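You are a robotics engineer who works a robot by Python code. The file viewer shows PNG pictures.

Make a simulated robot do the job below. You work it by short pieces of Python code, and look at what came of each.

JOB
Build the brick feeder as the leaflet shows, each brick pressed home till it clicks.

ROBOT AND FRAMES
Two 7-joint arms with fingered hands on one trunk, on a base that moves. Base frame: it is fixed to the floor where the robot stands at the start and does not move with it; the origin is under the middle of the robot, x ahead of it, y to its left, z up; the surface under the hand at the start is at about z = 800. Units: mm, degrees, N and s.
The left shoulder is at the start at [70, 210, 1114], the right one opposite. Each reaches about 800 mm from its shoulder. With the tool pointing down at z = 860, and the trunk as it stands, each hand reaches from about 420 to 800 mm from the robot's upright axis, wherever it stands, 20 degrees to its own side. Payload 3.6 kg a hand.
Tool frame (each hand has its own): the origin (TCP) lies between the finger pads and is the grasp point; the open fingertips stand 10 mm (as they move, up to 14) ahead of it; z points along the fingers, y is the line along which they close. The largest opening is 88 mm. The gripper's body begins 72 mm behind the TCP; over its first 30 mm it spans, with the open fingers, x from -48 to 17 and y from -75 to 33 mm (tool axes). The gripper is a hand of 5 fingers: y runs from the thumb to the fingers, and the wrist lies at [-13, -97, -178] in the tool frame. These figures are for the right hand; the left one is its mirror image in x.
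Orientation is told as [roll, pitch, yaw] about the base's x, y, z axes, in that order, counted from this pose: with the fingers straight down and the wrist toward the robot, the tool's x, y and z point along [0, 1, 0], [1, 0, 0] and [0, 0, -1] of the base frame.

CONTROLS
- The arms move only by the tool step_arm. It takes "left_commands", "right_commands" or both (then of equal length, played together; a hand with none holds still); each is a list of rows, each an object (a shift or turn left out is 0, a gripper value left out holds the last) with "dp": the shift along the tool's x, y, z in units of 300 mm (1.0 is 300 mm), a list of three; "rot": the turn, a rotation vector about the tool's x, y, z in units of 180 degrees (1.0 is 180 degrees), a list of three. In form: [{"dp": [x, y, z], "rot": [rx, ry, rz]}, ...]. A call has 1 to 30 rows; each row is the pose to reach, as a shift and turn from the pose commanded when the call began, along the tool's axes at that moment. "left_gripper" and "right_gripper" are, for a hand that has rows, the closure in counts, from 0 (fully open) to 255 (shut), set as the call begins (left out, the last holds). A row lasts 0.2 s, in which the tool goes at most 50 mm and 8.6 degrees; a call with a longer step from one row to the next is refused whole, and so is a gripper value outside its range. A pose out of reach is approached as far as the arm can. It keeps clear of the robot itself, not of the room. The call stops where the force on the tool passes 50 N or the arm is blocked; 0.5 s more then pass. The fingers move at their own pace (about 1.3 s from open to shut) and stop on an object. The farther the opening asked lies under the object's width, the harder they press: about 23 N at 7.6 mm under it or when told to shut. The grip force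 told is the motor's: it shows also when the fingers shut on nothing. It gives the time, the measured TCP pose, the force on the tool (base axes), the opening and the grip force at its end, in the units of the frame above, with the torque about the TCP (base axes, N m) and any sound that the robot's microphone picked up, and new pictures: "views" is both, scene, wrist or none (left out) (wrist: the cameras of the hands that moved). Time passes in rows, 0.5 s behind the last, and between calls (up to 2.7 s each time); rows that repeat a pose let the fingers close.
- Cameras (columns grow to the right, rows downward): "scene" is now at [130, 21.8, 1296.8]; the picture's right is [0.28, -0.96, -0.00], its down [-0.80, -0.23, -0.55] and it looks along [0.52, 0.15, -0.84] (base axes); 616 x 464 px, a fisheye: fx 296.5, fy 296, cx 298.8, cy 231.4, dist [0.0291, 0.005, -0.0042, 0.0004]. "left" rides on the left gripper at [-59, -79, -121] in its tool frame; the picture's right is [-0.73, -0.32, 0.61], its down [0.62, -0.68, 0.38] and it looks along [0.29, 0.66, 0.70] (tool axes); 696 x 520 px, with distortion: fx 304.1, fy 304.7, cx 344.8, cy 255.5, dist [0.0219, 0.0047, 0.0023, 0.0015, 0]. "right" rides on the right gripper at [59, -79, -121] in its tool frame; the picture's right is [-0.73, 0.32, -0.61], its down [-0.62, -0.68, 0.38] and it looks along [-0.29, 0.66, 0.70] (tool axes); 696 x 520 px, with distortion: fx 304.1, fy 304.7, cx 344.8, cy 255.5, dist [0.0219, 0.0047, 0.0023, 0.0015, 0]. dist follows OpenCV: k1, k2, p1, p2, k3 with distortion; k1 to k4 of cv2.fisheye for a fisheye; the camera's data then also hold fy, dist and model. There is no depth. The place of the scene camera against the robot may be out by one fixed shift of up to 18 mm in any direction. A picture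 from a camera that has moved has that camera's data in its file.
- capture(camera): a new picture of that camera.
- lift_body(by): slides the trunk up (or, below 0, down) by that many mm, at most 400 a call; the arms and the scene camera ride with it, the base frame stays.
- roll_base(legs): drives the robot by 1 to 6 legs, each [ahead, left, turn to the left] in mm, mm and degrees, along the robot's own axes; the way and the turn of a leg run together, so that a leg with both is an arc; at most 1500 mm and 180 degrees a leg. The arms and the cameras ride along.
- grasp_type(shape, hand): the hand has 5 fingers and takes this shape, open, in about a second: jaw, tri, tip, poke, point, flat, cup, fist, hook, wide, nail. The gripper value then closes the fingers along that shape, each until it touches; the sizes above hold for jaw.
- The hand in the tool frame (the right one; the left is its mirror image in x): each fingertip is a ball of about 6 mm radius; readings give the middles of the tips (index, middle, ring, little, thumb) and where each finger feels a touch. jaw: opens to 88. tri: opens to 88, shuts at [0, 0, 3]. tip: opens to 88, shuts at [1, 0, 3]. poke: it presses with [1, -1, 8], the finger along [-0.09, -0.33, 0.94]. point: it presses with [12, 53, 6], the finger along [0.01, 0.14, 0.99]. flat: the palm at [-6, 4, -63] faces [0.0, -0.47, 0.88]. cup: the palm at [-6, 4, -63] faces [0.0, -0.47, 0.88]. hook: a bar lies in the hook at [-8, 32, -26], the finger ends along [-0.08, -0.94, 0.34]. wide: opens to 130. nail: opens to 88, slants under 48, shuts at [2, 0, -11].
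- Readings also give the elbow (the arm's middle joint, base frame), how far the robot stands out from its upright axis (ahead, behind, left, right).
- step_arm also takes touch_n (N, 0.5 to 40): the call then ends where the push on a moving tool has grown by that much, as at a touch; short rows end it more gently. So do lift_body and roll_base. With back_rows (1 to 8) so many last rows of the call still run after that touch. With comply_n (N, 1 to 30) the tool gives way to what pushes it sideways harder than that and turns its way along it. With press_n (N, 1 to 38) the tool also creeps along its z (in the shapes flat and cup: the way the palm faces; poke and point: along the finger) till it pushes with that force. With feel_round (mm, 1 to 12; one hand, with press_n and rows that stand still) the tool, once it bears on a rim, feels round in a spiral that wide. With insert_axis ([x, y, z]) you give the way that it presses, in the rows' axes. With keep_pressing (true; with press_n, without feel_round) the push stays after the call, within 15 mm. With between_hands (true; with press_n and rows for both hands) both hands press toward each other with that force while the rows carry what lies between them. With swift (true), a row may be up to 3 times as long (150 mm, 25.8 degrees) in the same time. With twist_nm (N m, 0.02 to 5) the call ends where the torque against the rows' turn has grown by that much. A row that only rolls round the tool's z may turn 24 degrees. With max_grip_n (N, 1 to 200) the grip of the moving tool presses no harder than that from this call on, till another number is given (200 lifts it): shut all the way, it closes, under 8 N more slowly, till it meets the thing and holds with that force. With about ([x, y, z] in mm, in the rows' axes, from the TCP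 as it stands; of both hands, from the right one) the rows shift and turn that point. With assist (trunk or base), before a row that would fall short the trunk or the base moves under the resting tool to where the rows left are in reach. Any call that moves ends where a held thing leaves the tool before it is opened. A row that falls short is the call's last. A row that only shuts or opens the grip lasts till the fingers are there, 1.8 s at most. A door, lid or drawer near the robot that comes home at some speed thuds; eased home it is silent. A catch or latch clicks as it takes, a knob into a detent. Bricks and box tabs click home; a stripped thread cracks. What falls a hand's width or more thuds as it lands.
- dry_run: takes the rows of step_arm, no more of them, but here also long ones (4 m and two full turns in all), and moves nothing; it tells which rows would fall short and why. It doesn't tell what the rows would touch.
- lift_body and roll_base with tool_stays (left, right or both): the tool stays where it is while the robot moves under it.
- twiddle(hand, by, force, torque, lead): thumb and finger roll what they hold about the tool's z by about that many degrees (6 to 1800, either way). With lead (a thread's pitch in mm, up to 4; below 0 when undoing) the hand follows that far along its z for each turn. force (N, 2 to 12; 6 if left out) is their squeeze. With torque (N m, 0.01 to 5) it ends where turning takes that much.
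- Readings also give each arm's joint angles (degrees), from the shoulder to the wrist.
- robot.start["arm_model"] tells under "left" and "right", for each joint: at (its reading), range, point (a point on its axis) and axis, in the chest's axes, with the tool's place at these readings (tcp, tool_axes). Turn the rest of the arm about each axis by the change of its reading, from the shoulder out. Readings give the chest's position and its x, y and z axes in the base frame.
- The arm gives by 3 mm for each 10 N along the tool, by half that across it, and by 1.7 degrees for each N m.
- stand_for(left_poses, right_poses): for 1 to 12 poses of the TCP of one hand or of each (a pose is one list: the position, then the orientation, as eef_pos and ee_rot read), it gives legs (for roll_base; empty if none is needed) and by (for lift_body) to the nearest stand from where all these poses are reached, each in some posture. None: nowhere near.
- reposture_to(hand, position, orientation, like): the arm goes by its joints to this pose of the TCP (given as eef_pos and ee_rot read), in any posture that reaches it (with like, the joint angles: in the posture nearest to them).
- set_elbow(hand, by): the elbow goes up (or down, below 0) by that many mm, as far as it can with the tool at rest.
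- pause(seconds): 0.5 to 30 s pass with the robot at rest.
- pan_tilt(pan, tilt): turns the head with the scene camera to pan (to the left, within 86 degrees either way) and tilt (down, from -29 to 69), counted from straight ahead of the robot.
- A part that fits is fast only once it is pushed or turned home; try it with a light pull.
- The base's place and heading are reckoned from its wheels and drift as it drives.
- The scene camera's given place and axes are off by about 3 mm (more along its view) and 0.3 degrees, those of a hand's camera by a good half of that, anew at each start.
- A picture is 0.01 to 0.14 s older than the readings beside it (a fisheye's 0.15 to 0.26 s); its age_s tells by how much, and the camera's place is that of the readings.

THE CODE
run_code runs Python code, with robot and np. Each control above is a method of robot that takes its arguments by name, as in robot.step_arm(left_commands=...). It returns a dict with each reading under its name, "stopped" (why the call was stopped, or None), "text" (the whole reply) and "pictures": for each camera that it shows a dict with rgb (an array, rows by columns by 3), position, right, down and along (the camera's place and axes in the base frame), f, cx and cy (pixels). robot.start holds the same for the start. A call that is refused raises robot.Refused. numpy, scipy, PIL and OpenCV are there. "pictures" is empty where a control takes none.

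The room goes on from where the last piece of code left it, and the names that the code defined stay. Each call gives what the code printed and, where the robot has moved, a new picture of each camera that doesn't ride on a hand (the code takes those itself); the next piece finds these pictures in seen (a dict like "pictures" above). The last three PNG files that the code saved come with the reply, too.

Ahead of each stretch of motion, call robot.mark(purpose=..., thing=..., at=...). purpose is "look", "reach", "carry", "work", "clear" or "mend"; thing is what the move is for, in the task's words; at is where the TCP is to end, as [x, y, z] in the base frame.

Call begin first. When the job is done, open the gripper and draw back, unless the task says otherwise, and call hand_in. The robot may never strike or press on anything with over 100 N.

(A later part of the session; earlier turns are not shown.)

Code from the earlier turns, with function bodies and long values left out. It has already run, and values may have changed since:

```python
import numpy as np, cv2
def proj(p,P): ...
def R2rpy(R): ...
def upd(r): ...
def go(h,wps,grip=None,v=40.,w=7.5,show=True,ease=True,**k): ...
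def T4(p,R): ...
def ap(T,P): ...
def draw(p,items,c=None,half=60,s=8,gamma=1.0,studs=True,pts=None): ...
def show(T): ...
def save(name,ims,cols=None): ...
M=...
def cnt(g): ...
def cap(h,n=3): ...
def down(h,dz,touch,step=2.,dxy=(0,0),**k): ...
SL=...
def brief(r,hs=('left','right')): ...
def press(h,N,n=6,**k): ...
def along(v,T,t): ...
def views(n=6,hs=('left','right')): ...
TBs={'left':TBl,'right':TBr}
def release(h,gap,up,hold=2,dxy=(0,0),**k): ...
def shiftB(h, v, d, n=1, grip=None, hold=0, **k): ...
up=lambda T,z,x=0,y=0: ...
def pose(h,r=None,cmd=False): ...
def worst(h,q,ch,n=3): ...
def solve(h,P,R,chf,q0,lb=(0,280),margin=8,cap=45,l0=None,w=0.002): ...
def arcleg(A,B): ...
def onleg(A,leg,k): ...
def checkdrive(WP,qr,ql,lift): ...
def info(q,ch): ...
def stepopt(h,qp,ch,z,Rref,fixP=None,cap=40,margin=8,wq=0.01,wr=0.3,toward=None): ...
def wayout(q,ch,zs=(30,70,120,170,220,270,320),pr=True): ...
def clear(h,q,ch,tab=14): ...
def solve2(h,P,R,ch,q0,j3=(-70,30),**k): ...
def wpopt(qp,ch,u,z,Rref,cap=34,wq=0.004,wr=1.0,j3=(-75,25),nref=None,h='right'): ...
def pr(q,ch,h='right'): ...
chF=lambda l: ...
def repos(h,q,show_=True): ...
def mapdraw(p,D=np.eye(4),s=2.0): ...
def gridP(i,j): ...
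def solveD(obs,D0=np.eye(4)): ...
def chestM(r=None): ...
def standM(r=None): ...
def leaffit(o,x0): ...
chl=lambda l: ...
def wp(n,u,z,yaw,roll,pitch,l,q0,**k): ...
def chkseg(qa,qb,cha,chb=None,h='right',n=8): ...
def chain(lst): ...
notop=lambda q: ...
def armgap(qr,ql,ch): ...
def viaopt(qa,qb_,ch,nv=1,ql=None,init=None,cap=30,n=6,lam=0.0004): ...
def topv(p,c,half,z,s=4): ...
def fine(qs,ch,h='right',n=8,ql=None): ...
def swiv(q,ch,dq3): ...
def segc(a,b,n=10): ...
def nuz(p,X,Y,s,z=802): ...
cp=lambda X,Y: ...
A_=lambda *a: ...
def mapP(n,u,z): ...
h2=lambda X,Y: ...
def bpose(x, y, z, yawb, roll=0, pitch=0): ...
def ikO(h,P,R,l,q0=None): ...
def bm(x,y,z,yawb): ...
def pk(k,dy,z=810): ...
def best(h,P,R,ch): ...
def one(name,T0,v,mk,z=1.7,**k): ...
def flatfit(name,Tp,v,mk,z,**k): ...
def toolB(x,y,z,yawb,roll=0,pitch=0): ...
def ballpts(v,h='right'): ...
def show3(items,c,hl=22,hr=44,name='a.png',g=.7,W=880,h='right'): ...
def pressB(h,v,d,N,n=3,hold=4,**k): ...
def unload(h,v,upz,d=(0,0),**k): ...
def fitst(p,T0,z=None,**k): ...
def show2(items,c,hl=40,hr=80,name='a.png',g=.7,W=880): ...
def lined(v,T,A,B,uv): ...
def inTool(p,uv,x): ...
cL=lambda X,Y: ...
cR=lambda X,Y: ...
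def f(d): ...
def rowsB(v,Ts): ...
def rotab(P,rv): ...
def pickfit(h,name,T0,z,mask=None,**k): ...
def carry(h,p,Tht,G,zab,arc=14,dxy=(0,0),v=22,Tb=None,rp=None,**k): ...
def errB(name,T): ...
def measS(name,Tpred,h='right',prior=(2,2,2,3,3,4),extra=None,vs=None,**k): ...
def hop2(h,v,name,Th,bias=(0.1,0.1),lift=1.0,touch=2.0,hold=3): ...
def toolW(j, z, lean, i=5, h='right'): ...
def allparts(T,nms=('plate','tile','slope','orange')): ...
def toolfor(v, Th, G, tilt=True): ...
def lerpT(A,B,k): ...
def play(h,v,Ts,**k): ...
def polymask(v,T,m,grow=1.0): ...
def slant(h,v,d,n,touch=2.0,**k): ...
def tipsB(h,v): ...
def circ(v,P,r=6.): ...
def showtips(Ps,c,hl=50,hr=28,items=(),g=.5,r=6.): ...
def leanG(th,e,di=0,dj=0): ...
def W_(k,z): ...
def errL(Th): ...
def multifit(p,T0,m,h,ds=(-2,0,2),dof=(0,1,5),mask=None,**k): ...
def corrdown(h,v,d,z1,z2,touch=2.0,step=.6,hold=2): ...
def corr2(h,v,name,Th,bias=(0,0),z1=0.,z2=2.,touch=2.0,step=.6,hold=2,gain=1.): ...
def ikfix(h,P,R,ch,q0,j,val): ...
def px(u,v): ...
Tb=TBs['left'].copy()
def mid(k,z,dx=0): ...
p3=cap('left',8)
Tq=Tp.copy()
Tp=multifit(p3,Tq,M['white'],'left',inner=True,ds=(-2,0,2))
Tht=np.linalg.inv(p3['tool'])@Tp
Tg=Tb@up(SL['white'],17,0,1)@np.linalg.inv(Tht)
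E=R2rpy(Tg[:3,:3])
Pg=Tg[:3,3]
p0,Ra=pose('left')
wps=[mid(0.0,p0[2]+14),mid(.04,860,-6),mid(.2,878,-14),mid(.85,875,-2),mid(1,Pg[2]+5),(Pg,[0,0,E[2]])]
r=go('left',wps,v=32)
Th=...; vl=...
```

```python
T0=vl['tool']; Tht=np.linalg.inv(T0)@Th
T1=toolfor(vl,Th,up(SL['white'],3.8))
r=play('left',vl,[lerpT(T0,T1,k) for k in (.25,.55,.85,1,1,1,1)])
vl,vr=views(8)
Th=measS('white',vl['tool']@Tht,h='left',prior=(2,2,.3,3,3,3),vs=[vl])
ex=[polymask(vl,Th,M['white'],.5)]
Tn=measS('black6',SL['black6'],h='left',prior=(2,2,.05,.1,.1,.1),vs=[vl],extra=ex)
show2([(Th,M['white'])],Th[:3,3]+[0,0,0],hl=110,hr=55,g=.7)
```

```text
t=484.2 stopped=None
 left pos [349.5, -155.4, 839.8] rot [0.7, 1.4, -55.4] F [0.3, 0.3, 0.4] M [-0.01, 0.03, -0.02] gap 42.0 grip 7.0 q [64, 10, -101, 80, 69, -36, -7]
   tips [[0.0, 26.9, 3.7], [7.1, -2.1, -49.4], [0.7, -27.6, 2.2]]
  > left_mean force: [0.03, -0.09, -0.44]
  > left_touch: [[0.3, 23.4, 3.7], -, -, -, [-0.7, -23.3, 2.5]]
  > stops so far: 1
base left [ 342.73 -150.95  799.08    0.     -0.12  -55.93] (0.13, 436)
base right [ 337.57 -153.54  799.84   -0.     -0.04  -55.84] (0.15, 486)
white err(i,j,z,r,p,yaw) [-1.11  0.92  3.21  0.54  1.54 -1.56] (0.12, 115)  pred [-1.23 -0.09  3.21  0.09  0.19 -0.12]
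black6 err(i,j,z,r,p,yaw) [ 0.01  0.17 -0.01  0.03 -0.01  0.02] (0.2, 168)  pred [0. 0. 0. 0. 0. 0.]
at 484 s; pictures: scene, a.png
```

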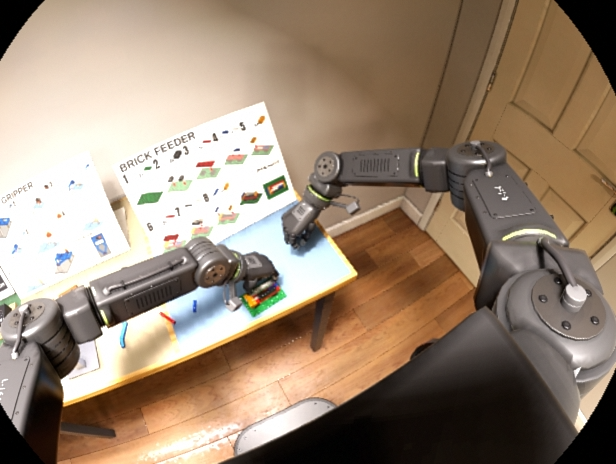

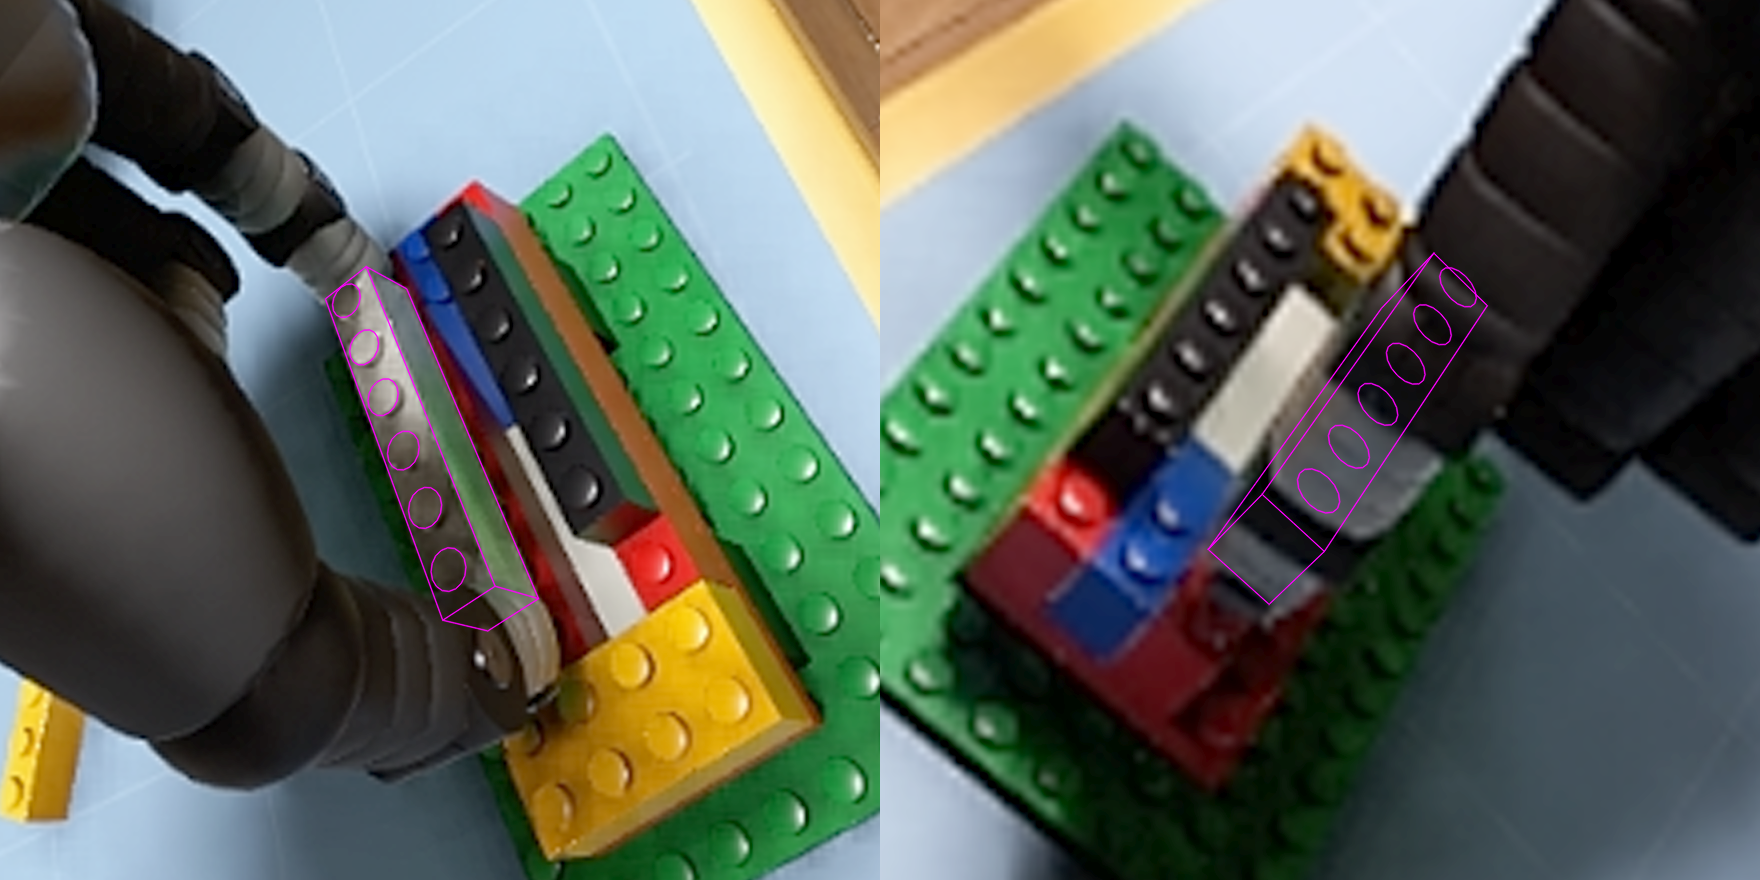

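```python
def corr3(h,v,name,Th,bias=(0,0),z1=0.,z2=2.,touch=2.0,step=.6,hold=2,rp=(0,0)):
    e=errB(name,Th); C=T4([bias[0]-e[0],bias[1]-e[1],0],np.eye(3))@rotab(Th[:3,3],[-e[3]*rp[0],-e[4]*rp[1],-e[5]]); T1=C@v['tool']
    n=int(np.ceil((z2-z1)/step)); Ts=[up(T1,-z1)]*(1+hold)+[up(T1,-z1-(z2-z1)*(i+1)/n) for i in range(n)]
    return play(h,v,Ts,**({'touch_n':touch} if touch else {}))
Tht=np.linalg.inv(vl['tool'])@Th
r=corr3('left',vl,'white',Th,bias=(0.,0.17),z1=0.3,z2=3.6,rp=(.5,.75),touch=1.8)
vl,vr=views(8)
Th=measS('white',vl['tool']@Tht,h='left',prior=(2,2,.3,3,3,3),vs=[vl])
show2([(Th,M['white'])],Th[:3,3]+[0,0,0],hl=110,hr=55,g=.7)
```

```text
t=486.2 stopped=None
 left pos [348.7, -158.6, 837.9] rot [0.5, 0.3, -54.0] F [-0.3, 0.2, 0.9] M [-0.05, -0.03, -0.01] gap 41.7 grip 6.3 q [63, 11, -100, 81, 67, -35, -4]
   tips [[0.7, 26.4, 2.6], [7.1, -2.1, -49.4], [-0.5, -29.6, 1.9]]
  > left_touch: [[0.0, 24.2, 3.9], -, -, -, [-0.2, -25.4, 2.1]]
  > stops so far: 1
base left [ 342.98 -151.9   799.64   -0.03   -0.17  -55.9 ] (0.11, 449)
base right [ 337.62 -153.64  799.91   -0.     -0.06  -55.86] (0.14, 488)
white err(i,j,z,r,p,yaw) [ 0.49 -0.12  0.63  0.97 -0.11  1.6 ] (0.12, 121)  pred [ 1.09 -0.7   0.68  0.19  0.37  0.01]
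at 486 s; pictures: scene, a.png
```

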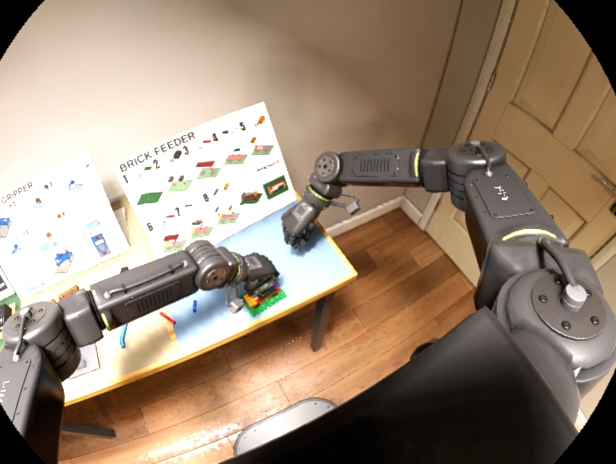

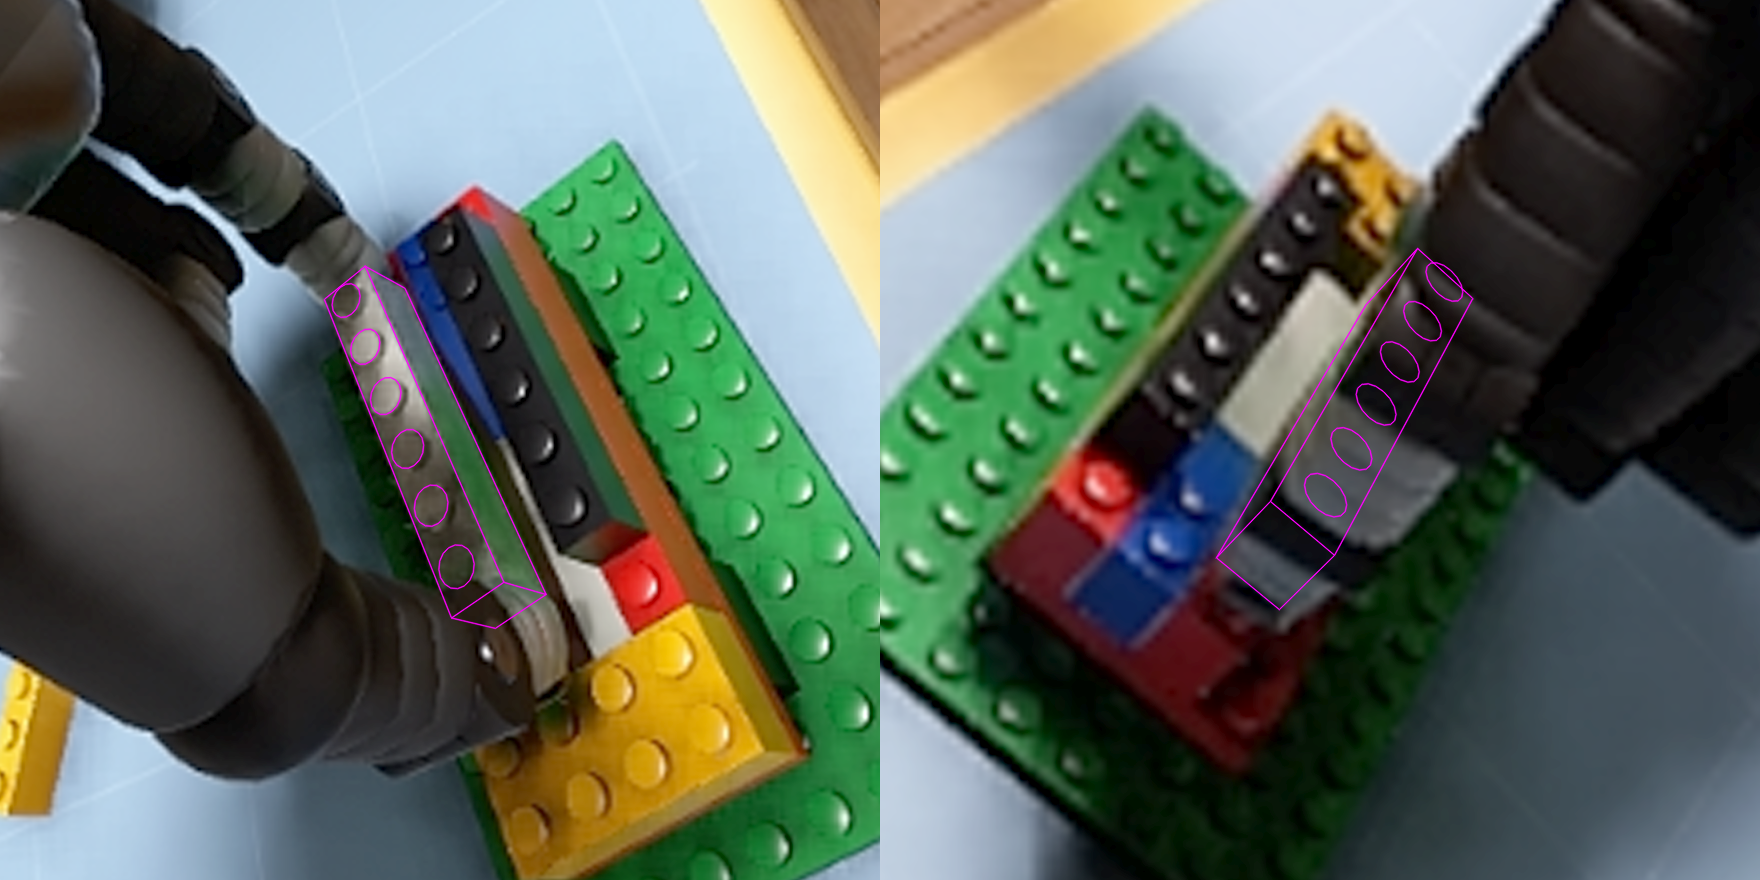

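```python
res=[]
for z in (1.0,1.7,2.5,3.3):
    Tq=Th.copy(); ray_=(Th[:3,3]-vl['position']); Tq[:3,3]+=ray_/ray_[2]*(25.6+z-Th[2,3])
    res.append(measS('white',Tq,h='left',prior=(2,2,.05,3,3,3),vs=[vl]))
cr=proj(vr,np.array([8,1,30.])).ravel(); ns=dict(M['white'],st=[])
vl,vr=views(16)
save('a.png',[draw(vr,[(res[1],ns)],c=cr,half=22,s=14,gamma=.6),draw(vr,[],c=cr,half=22,s=14,gamma=.6),draw(vr,[(res[3],ns)],c=cr,half=22,s=14,gamma=.6)])
print(show(vl['tool']),tipsB('left',vl))
```

```text
white err(i,j,z,r,p,yaw) [ 0.24 -0.29  1.    1.12  0.11  1.72] (0.11, 120)  pred [ 0.28 -0.3   1.    0.97 -0.11  1.6 ]
white err(i,j,z,r,p,yaw) [-0.23 -0.61  1.7   1.3   0.35  1.84] (0.11, 120)  pred [-0.11 -0.64  1.7   0.97 -0.11  1.6 ]
white err(i,j,z,r,p,yaw) [-0.76 -0.98  2.5   1.52  0.53  1.95] (0.13, 117)  pred [-0.56 -1.03  2.5   0.97 -0.11  1.6 ]
white err(i,j,z,r,p,yaw) [-1.32 -1.36  3.3   1.68  0.77  2.09] (0.16, 116)  pred [-1.01 -1.42  3.3   0.97 -0.11  1.6 ]
base left [ 342.98 -151.9   799.64   -0.03   -0.17  -55.9 ] (0.11, 449)
base right [ 337.59 -153.6   799.87    0.     -0.05  -55.86] (0.15, 490)
[   9.87    2.24   37.4  -179.56   -0.52   92.01] [[ 36.21   3.88  34.61]
 [-19.7    0.71  35.73]]
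at 486 s; pictures: a.png
```

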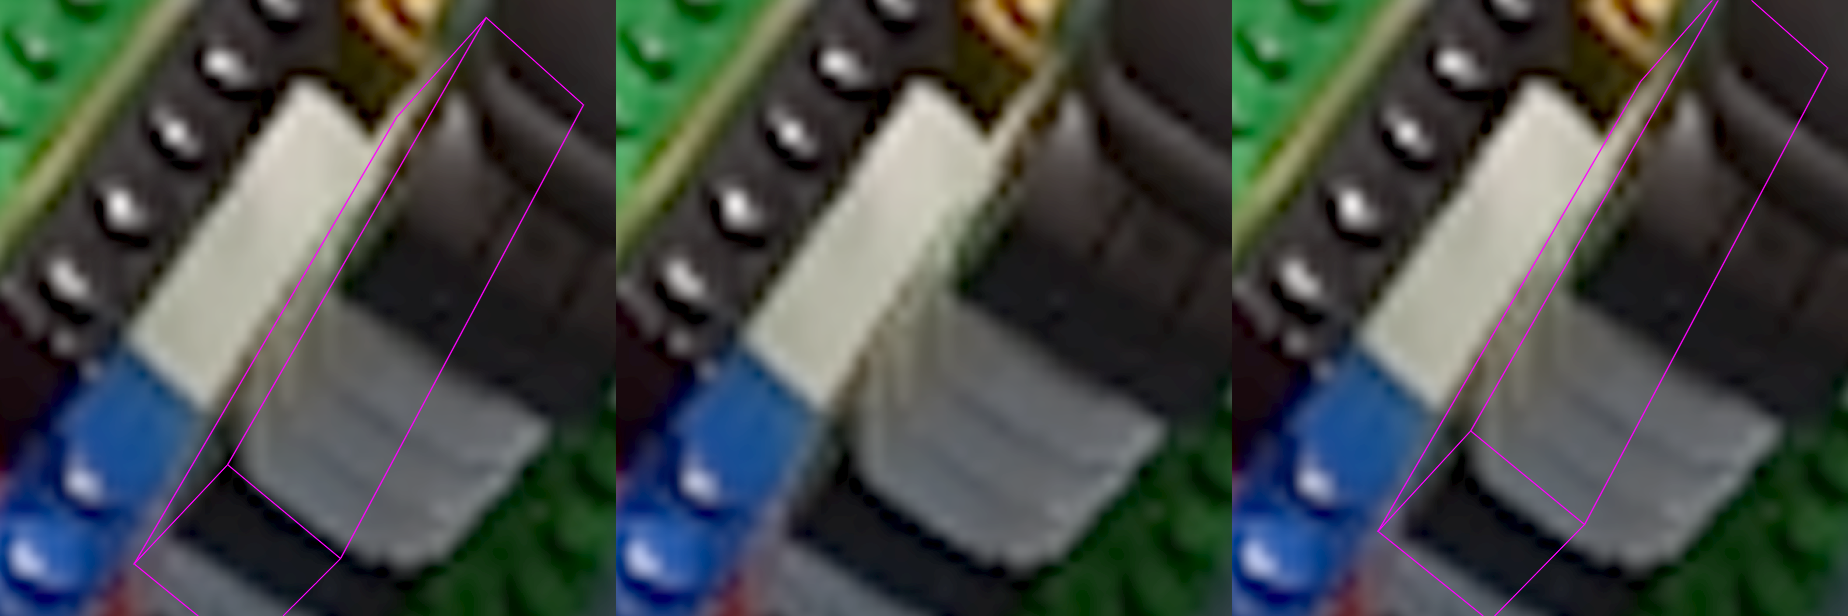

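```python
Th=res[1]; Tht=np.linalg.inv(vl['tool'])@Th
e=errB('white',Th); C=T4([-e[0],0.17-e[1],0.1],np.eye(3))@rotab(Th[:3,3],[0,0,-e[5]]); T1=C@vl['tool']
r=play('left',vl,[lerpT(vl['tool'],T1,.5)]+[T1]*4)
vl,vr=views(8); print(show(vl['tool']))
Th=measS('white',vl['tool']@Tht,h='left',prior=(2,2,.1,3,3,3),vs=[vl])
show2([(Th,M['white'])],Th[:3,3]+[0,0,0],hl=110,hr=55,g=.7)
```

```text
t=487.3 stopped=None
 left pos [349.2, -157.7, 837.6] rot [0.4, 0.1, -55.7] F [0.5, -0.3, 2.9] M [-0.07, -0.04, -0.06] gap 42.0 grip 7.3 q [63, 10, -100, 80, 70, -35, -9]
   tips [[0.3, 26.4, 3.1], [7.1, -2.1, -49.4], [-0.5, -29.6, 1.9]]
  > left_mean force: [-0.2, -0.61, 2.64]
  > left_touch: [[0.2, 24.7, 5.3], -, -, -, [-0.3, -25.0, 1.9]]
  > stops so far: 1
base left [ 341.82 -151.06  800.7    -0.08   -0.18  -55.83] (0.14, 445)
base right [ 337.56 -153.46  799.84    0.     -0.03  -55.87] (0.15, 482)
[   9.67    3.29   37.25 -179.72   -0.43   90.08]
white err(i,j,z,r,p,yaw) [-0.19  0.42  1.53  1.11 -0.18 -0.18] (0.09, 117)  pred [-0.36  0.5   1.53  1.22  0.19 -0.09]
at 487 s; pictures: scene, a.png
```

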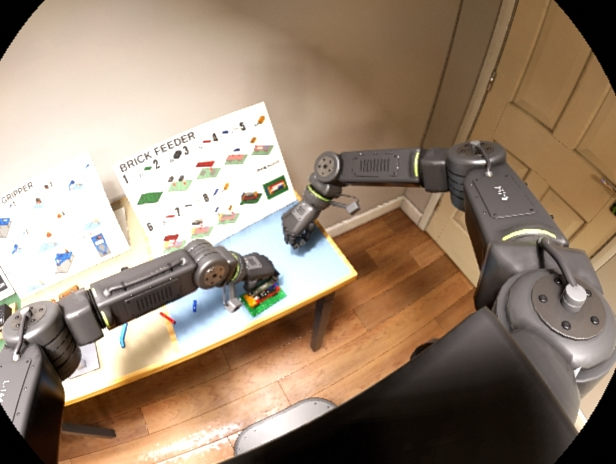

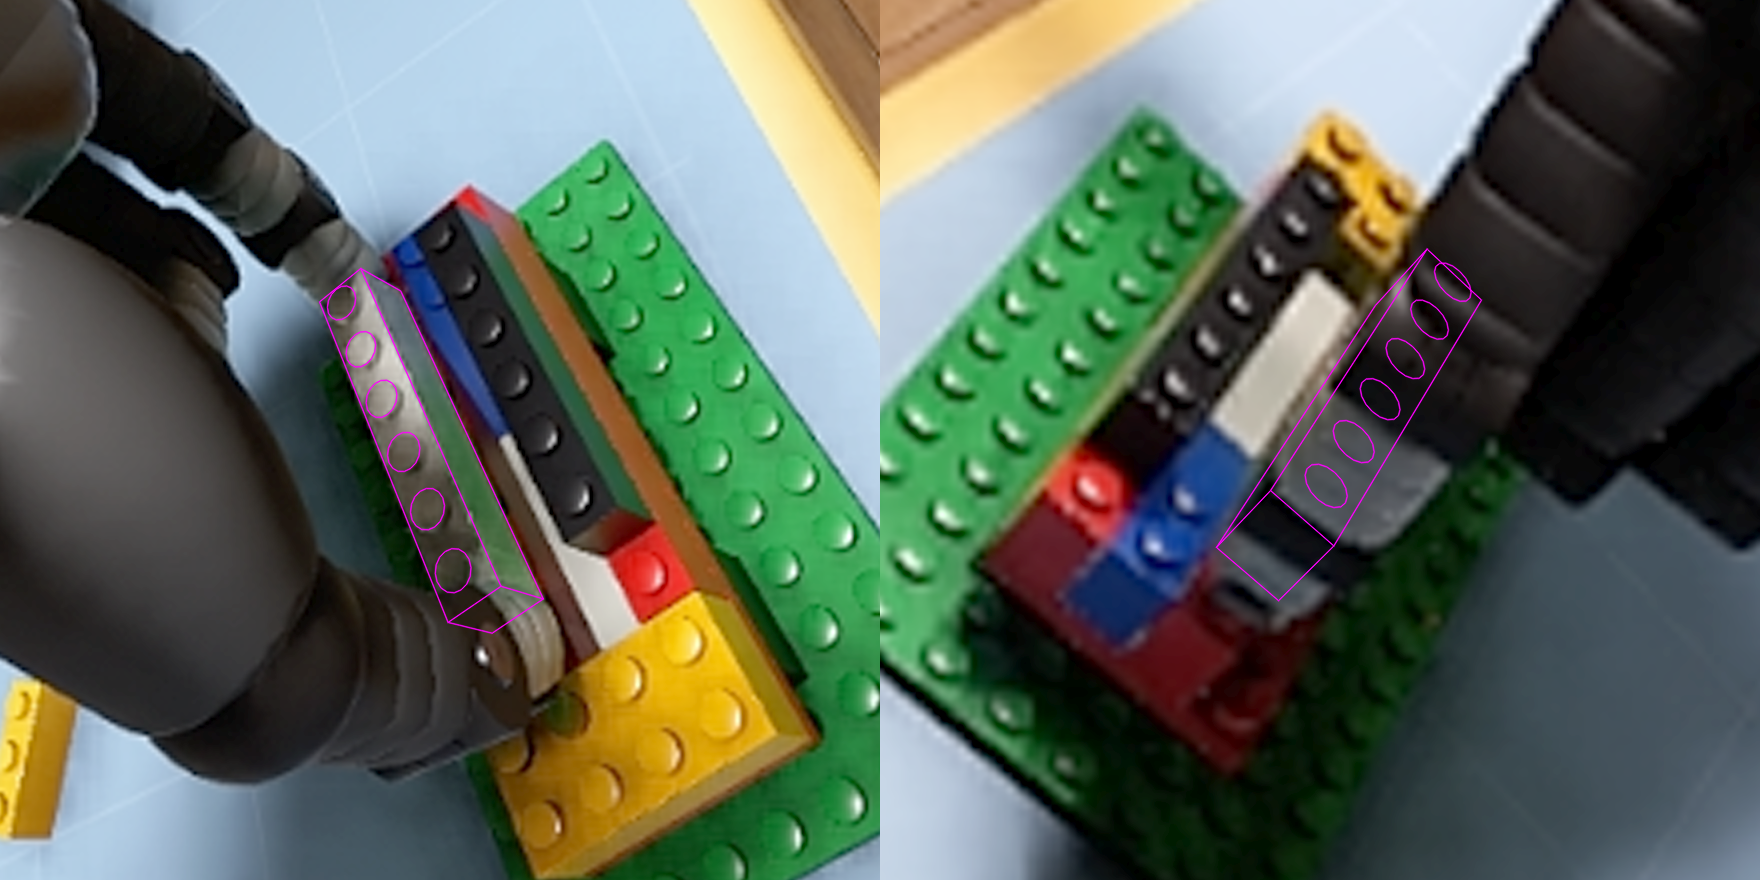

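```python
Tht=np.linalg.inv(vl['tool'])@Th
r=shiftB('left',vl,(0.3,-0.1,1.1),n=1,hold=3)
vl,vr=views(8); print(show(vl['tool']))
Th=measS('white',vl['tool']@Tht,h='left',prior=(2,2,.1,3,3,3),vs=[vl])
show2([(Th,M['white'])],Th[:3,3]+[0,0,0],hl=110,hr=55,g=.7)
```

```text
t=488.2 stopped=None
 left pos [349.7, -157.8, 837.8] rot [0.4, 0.4, -55.6] F [-0.1, -0.7, 0.6] M [0.01, -0.01, -0.03] gap 42.0 grip 7.4 q [63, 10, -100, 80, 70, -35, -9]
   tips [[0.3, 26.4, 3.1], [7.1, -2.1, -49.4], [-0.5, -29.6, 1.9]]
  > left_mean force: [-0.34, -0.03, 0.37]
  > left_touch: [[0.3, 22.8, 3.4], -, -, -, [0.1, -25.2, 1.7]]
  > stops so far: 1
base left [ 341.66 -152.74  799.82   -0.04   -0.12  -55.73] (0.11, 447)
base right [ 337.8  -153.3   799.68   -0.01   -0.01  -55.72] (0.16, 481)
[   9.95    3.36   37.45 -179.58   -0.39   90.  ]
white err(i,j,z,r,p,yaw) [-0.06  0.46  1.74  0.93  0.14 -0.2 ] (0.1, 120)  pred [ 0.06  0.48  1.74  1.06 -0.03 -0.26]
at 488 s; pictures: scene, a.png
```

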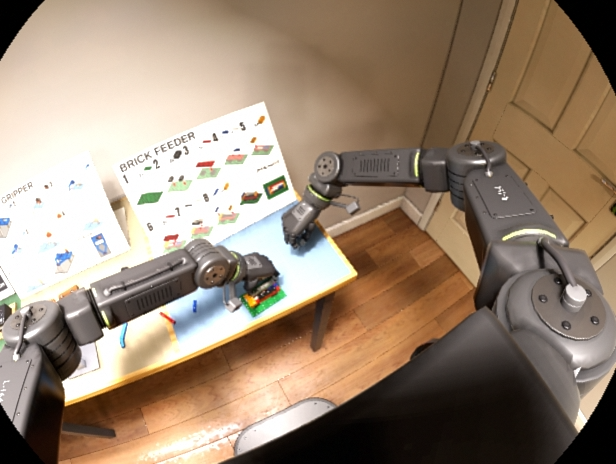

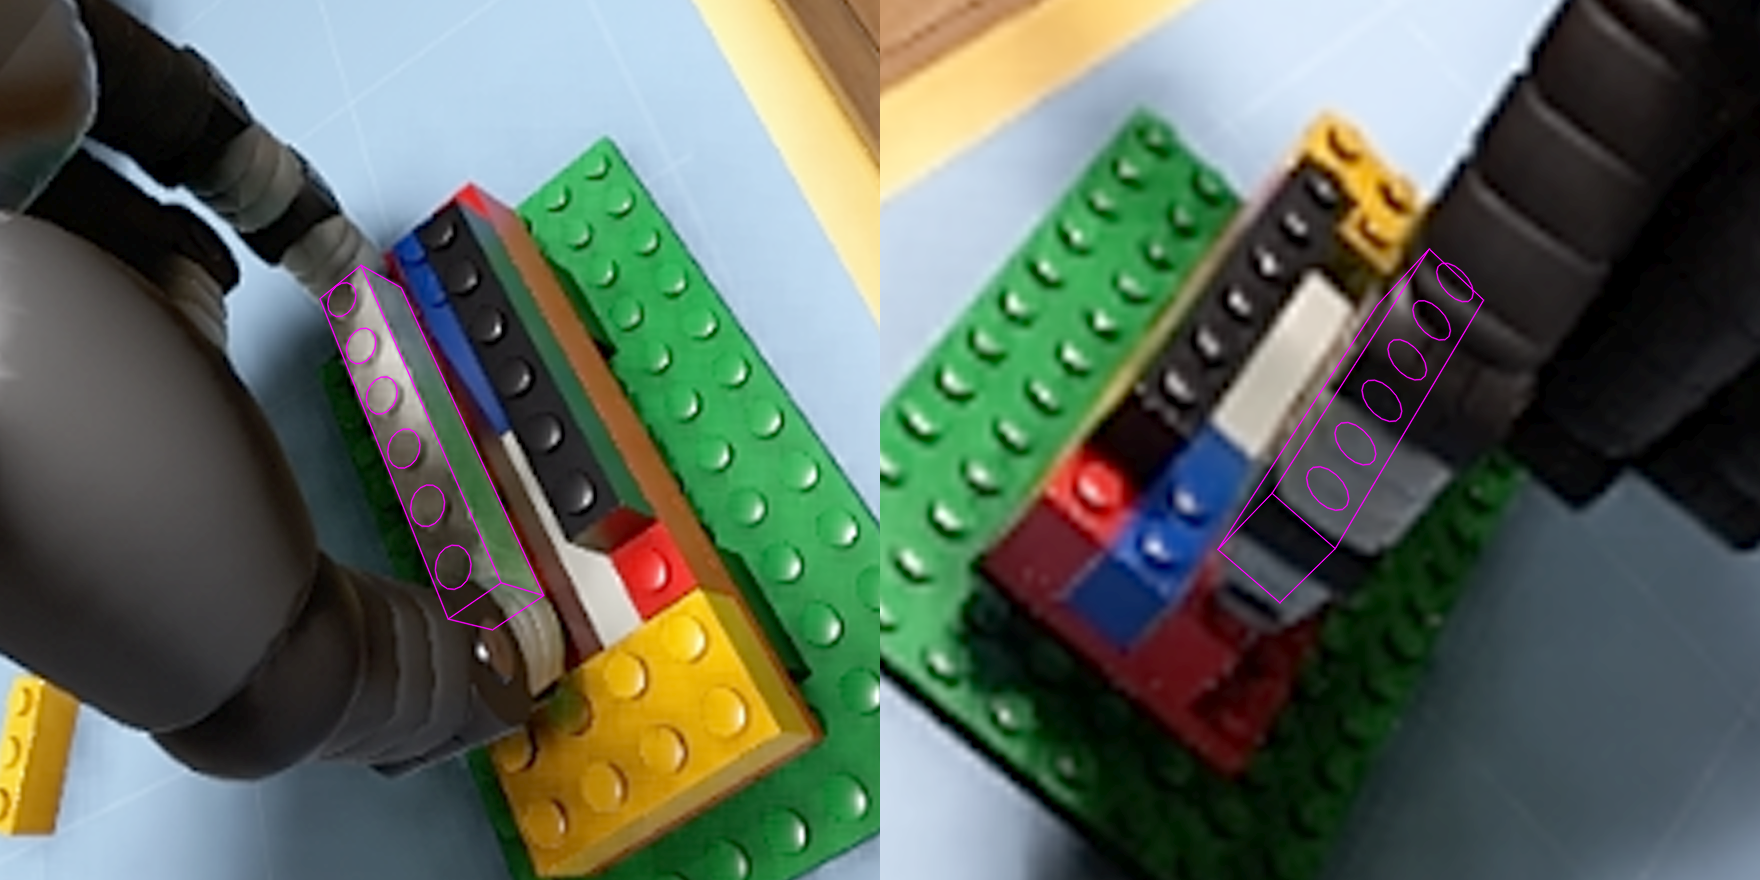

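```python
robot.mark(purpose='work',thing='white 1x6 brick',at=[float(x) for x in ap(TBs['left'],np.array([[10,4,45.]]))[0]])
r=release('left',53,15,hold=2)
vl,vr=views(10); print(show(vl['tool']))
Th=measS('white',up(SL['white'],1.3),h='left',prior=(2,2,.1,4,3,3),vs=[vl])
show2([(Th,M['white'])],Th[:3,3]+[0,0,0],hl=110,hr=55,g=.7)
```

```text
t=490.6 stopped=None
 left pos [350.3, -157.2, 852.3] rot [0.4, 0.4, -55.6] F [-0.4, -0.5, 0.4] M [-0.02, -0.02, 0.0] gap 52.6 grip 0.1 q [64, 11, -100, 82, 70, -36, -7]
   tips [[0.5, 31.9, 2.9], [6.9, -3.8, -40.6], [-1.1, -32.6, 2.1]]
  > stops so far: 1
base left [ 341.43 -151.91  799.99   -0.04   -0.14  -55.83] (0.12, 450)
base right [ 337.72 -153.18  799.62   -0.05   -0.04  -55.69] (0.16, 487)
[   9.8     3.22   52.08 -179.56   -0.38   89.99]
white err(i,j,z,r,p,yaw) [ 0.06  0.24  1.29  1.74 -0.35 -0.14] (0.11, 140)  pred [0.  0.  1.3 0.  0.  0. ]
at 491 s; pictures: scene, a.png
```

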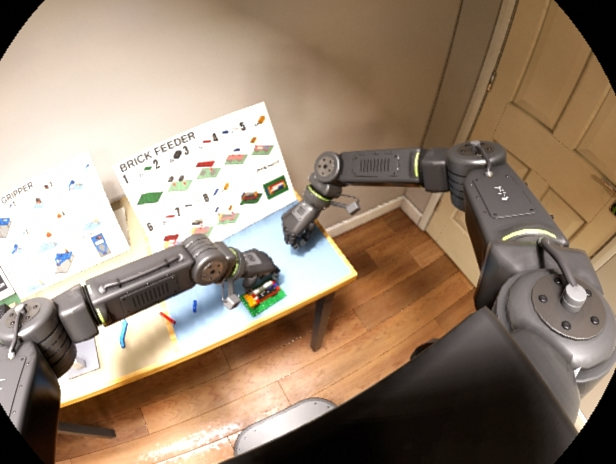

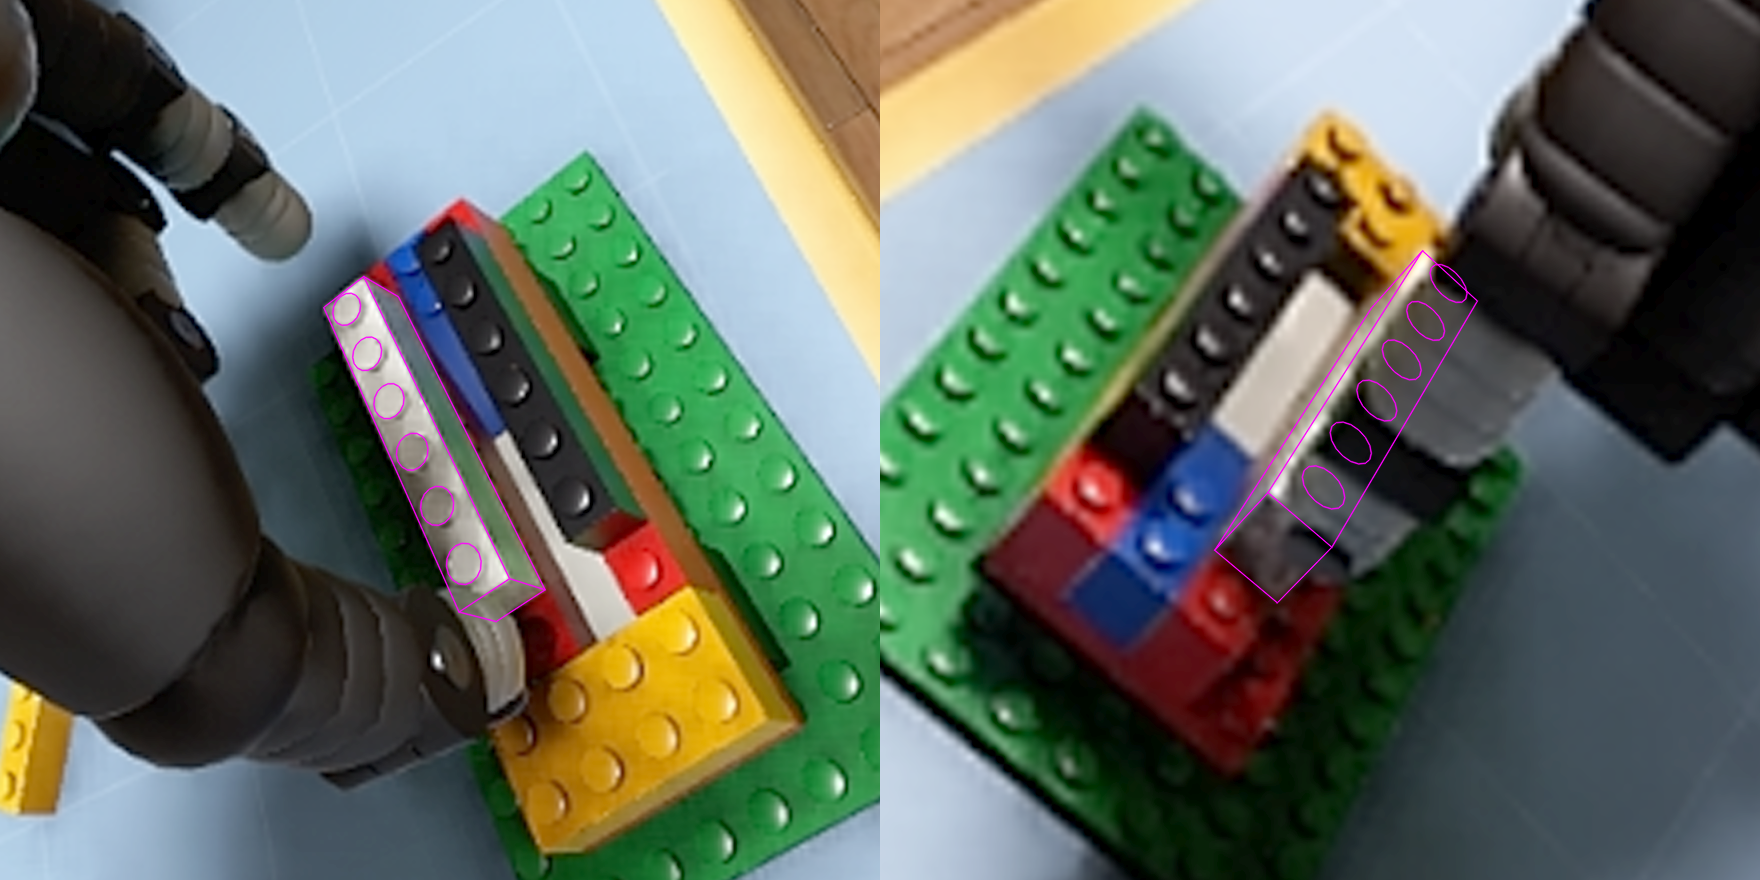

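```python
r=shiftB('left',vl,(1.0,1.6,0),n=1,hold=3,grip=cnt(4.5))
r=press('left',34,n=13)
vl,vr=views(8); print(show(vl['tool']))
Th=measS('white',SL['white'],h='left',prior=(.1,.1,2,1,1,1),vs=[vl])
show2([(SL['white'],M['white'])],Th[:3,3]+[0,0,0],hl=110,hr=55,g=.7)
```

```text
t=491.9 stopped=None
 left pos [350.6, -156.5, 853.1] rot [0.4, 0.4, -55.6] F [-0.5, 0.3, 0.1] M [-0.01, 0.0, 0.06] gap 6.7 grip 0.2 q [64, 11, -100, 82, 70, -36, -8]
   tips [[-0.3, 5.3, 2.2], [8.0, -4.0, -40.1], [0.6, -8.9, 2.7]]
  > left_mean force: [0.33, 0.1, 0.07]
  > stops so far: 1
t=495.2 stopped=None
 left pos [350.2, -157.5, 845.2] rot [0.4, 0.0, -55.7] F [-3.6, 3.6, 32.4] M [0.07, 0.18, 0.02] gap 6.8 grip 6.7 q [63, 10, -99, 79, 72, -36, -10]
   tips [[-1.2, 5.4, 1.7], [7.1, -2.7, -38.3], [-0.4, -8.0, 2.5]]
  > left_mean force: [-3.17, 3.23, 26.73]
  > left_touch: [[-2.0, 8.1, 9.0], -, -, -, [-3.1, -9.5, 8.5]]
  > heard: click
  > stops so far: 1
base left [ 343.73 -150.1   800.29   -0.04   -0.11  -55.64] (0.12, 439)
base right [ 337.96 -151.78  798.82    0.      0.01  -55.79] (0.15, 506)
[  10.84    4.53   44.57 -179.8    -0.48   89.99]
white err(i,j,z,r,p,yaw) [-0.02  0.03  0.41  0.06 -0.34  0.11] (0.13, 113)  pred [0. 0. 0. 0. 0. 0.]
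at 495 s; pictures: scene, a.png
```

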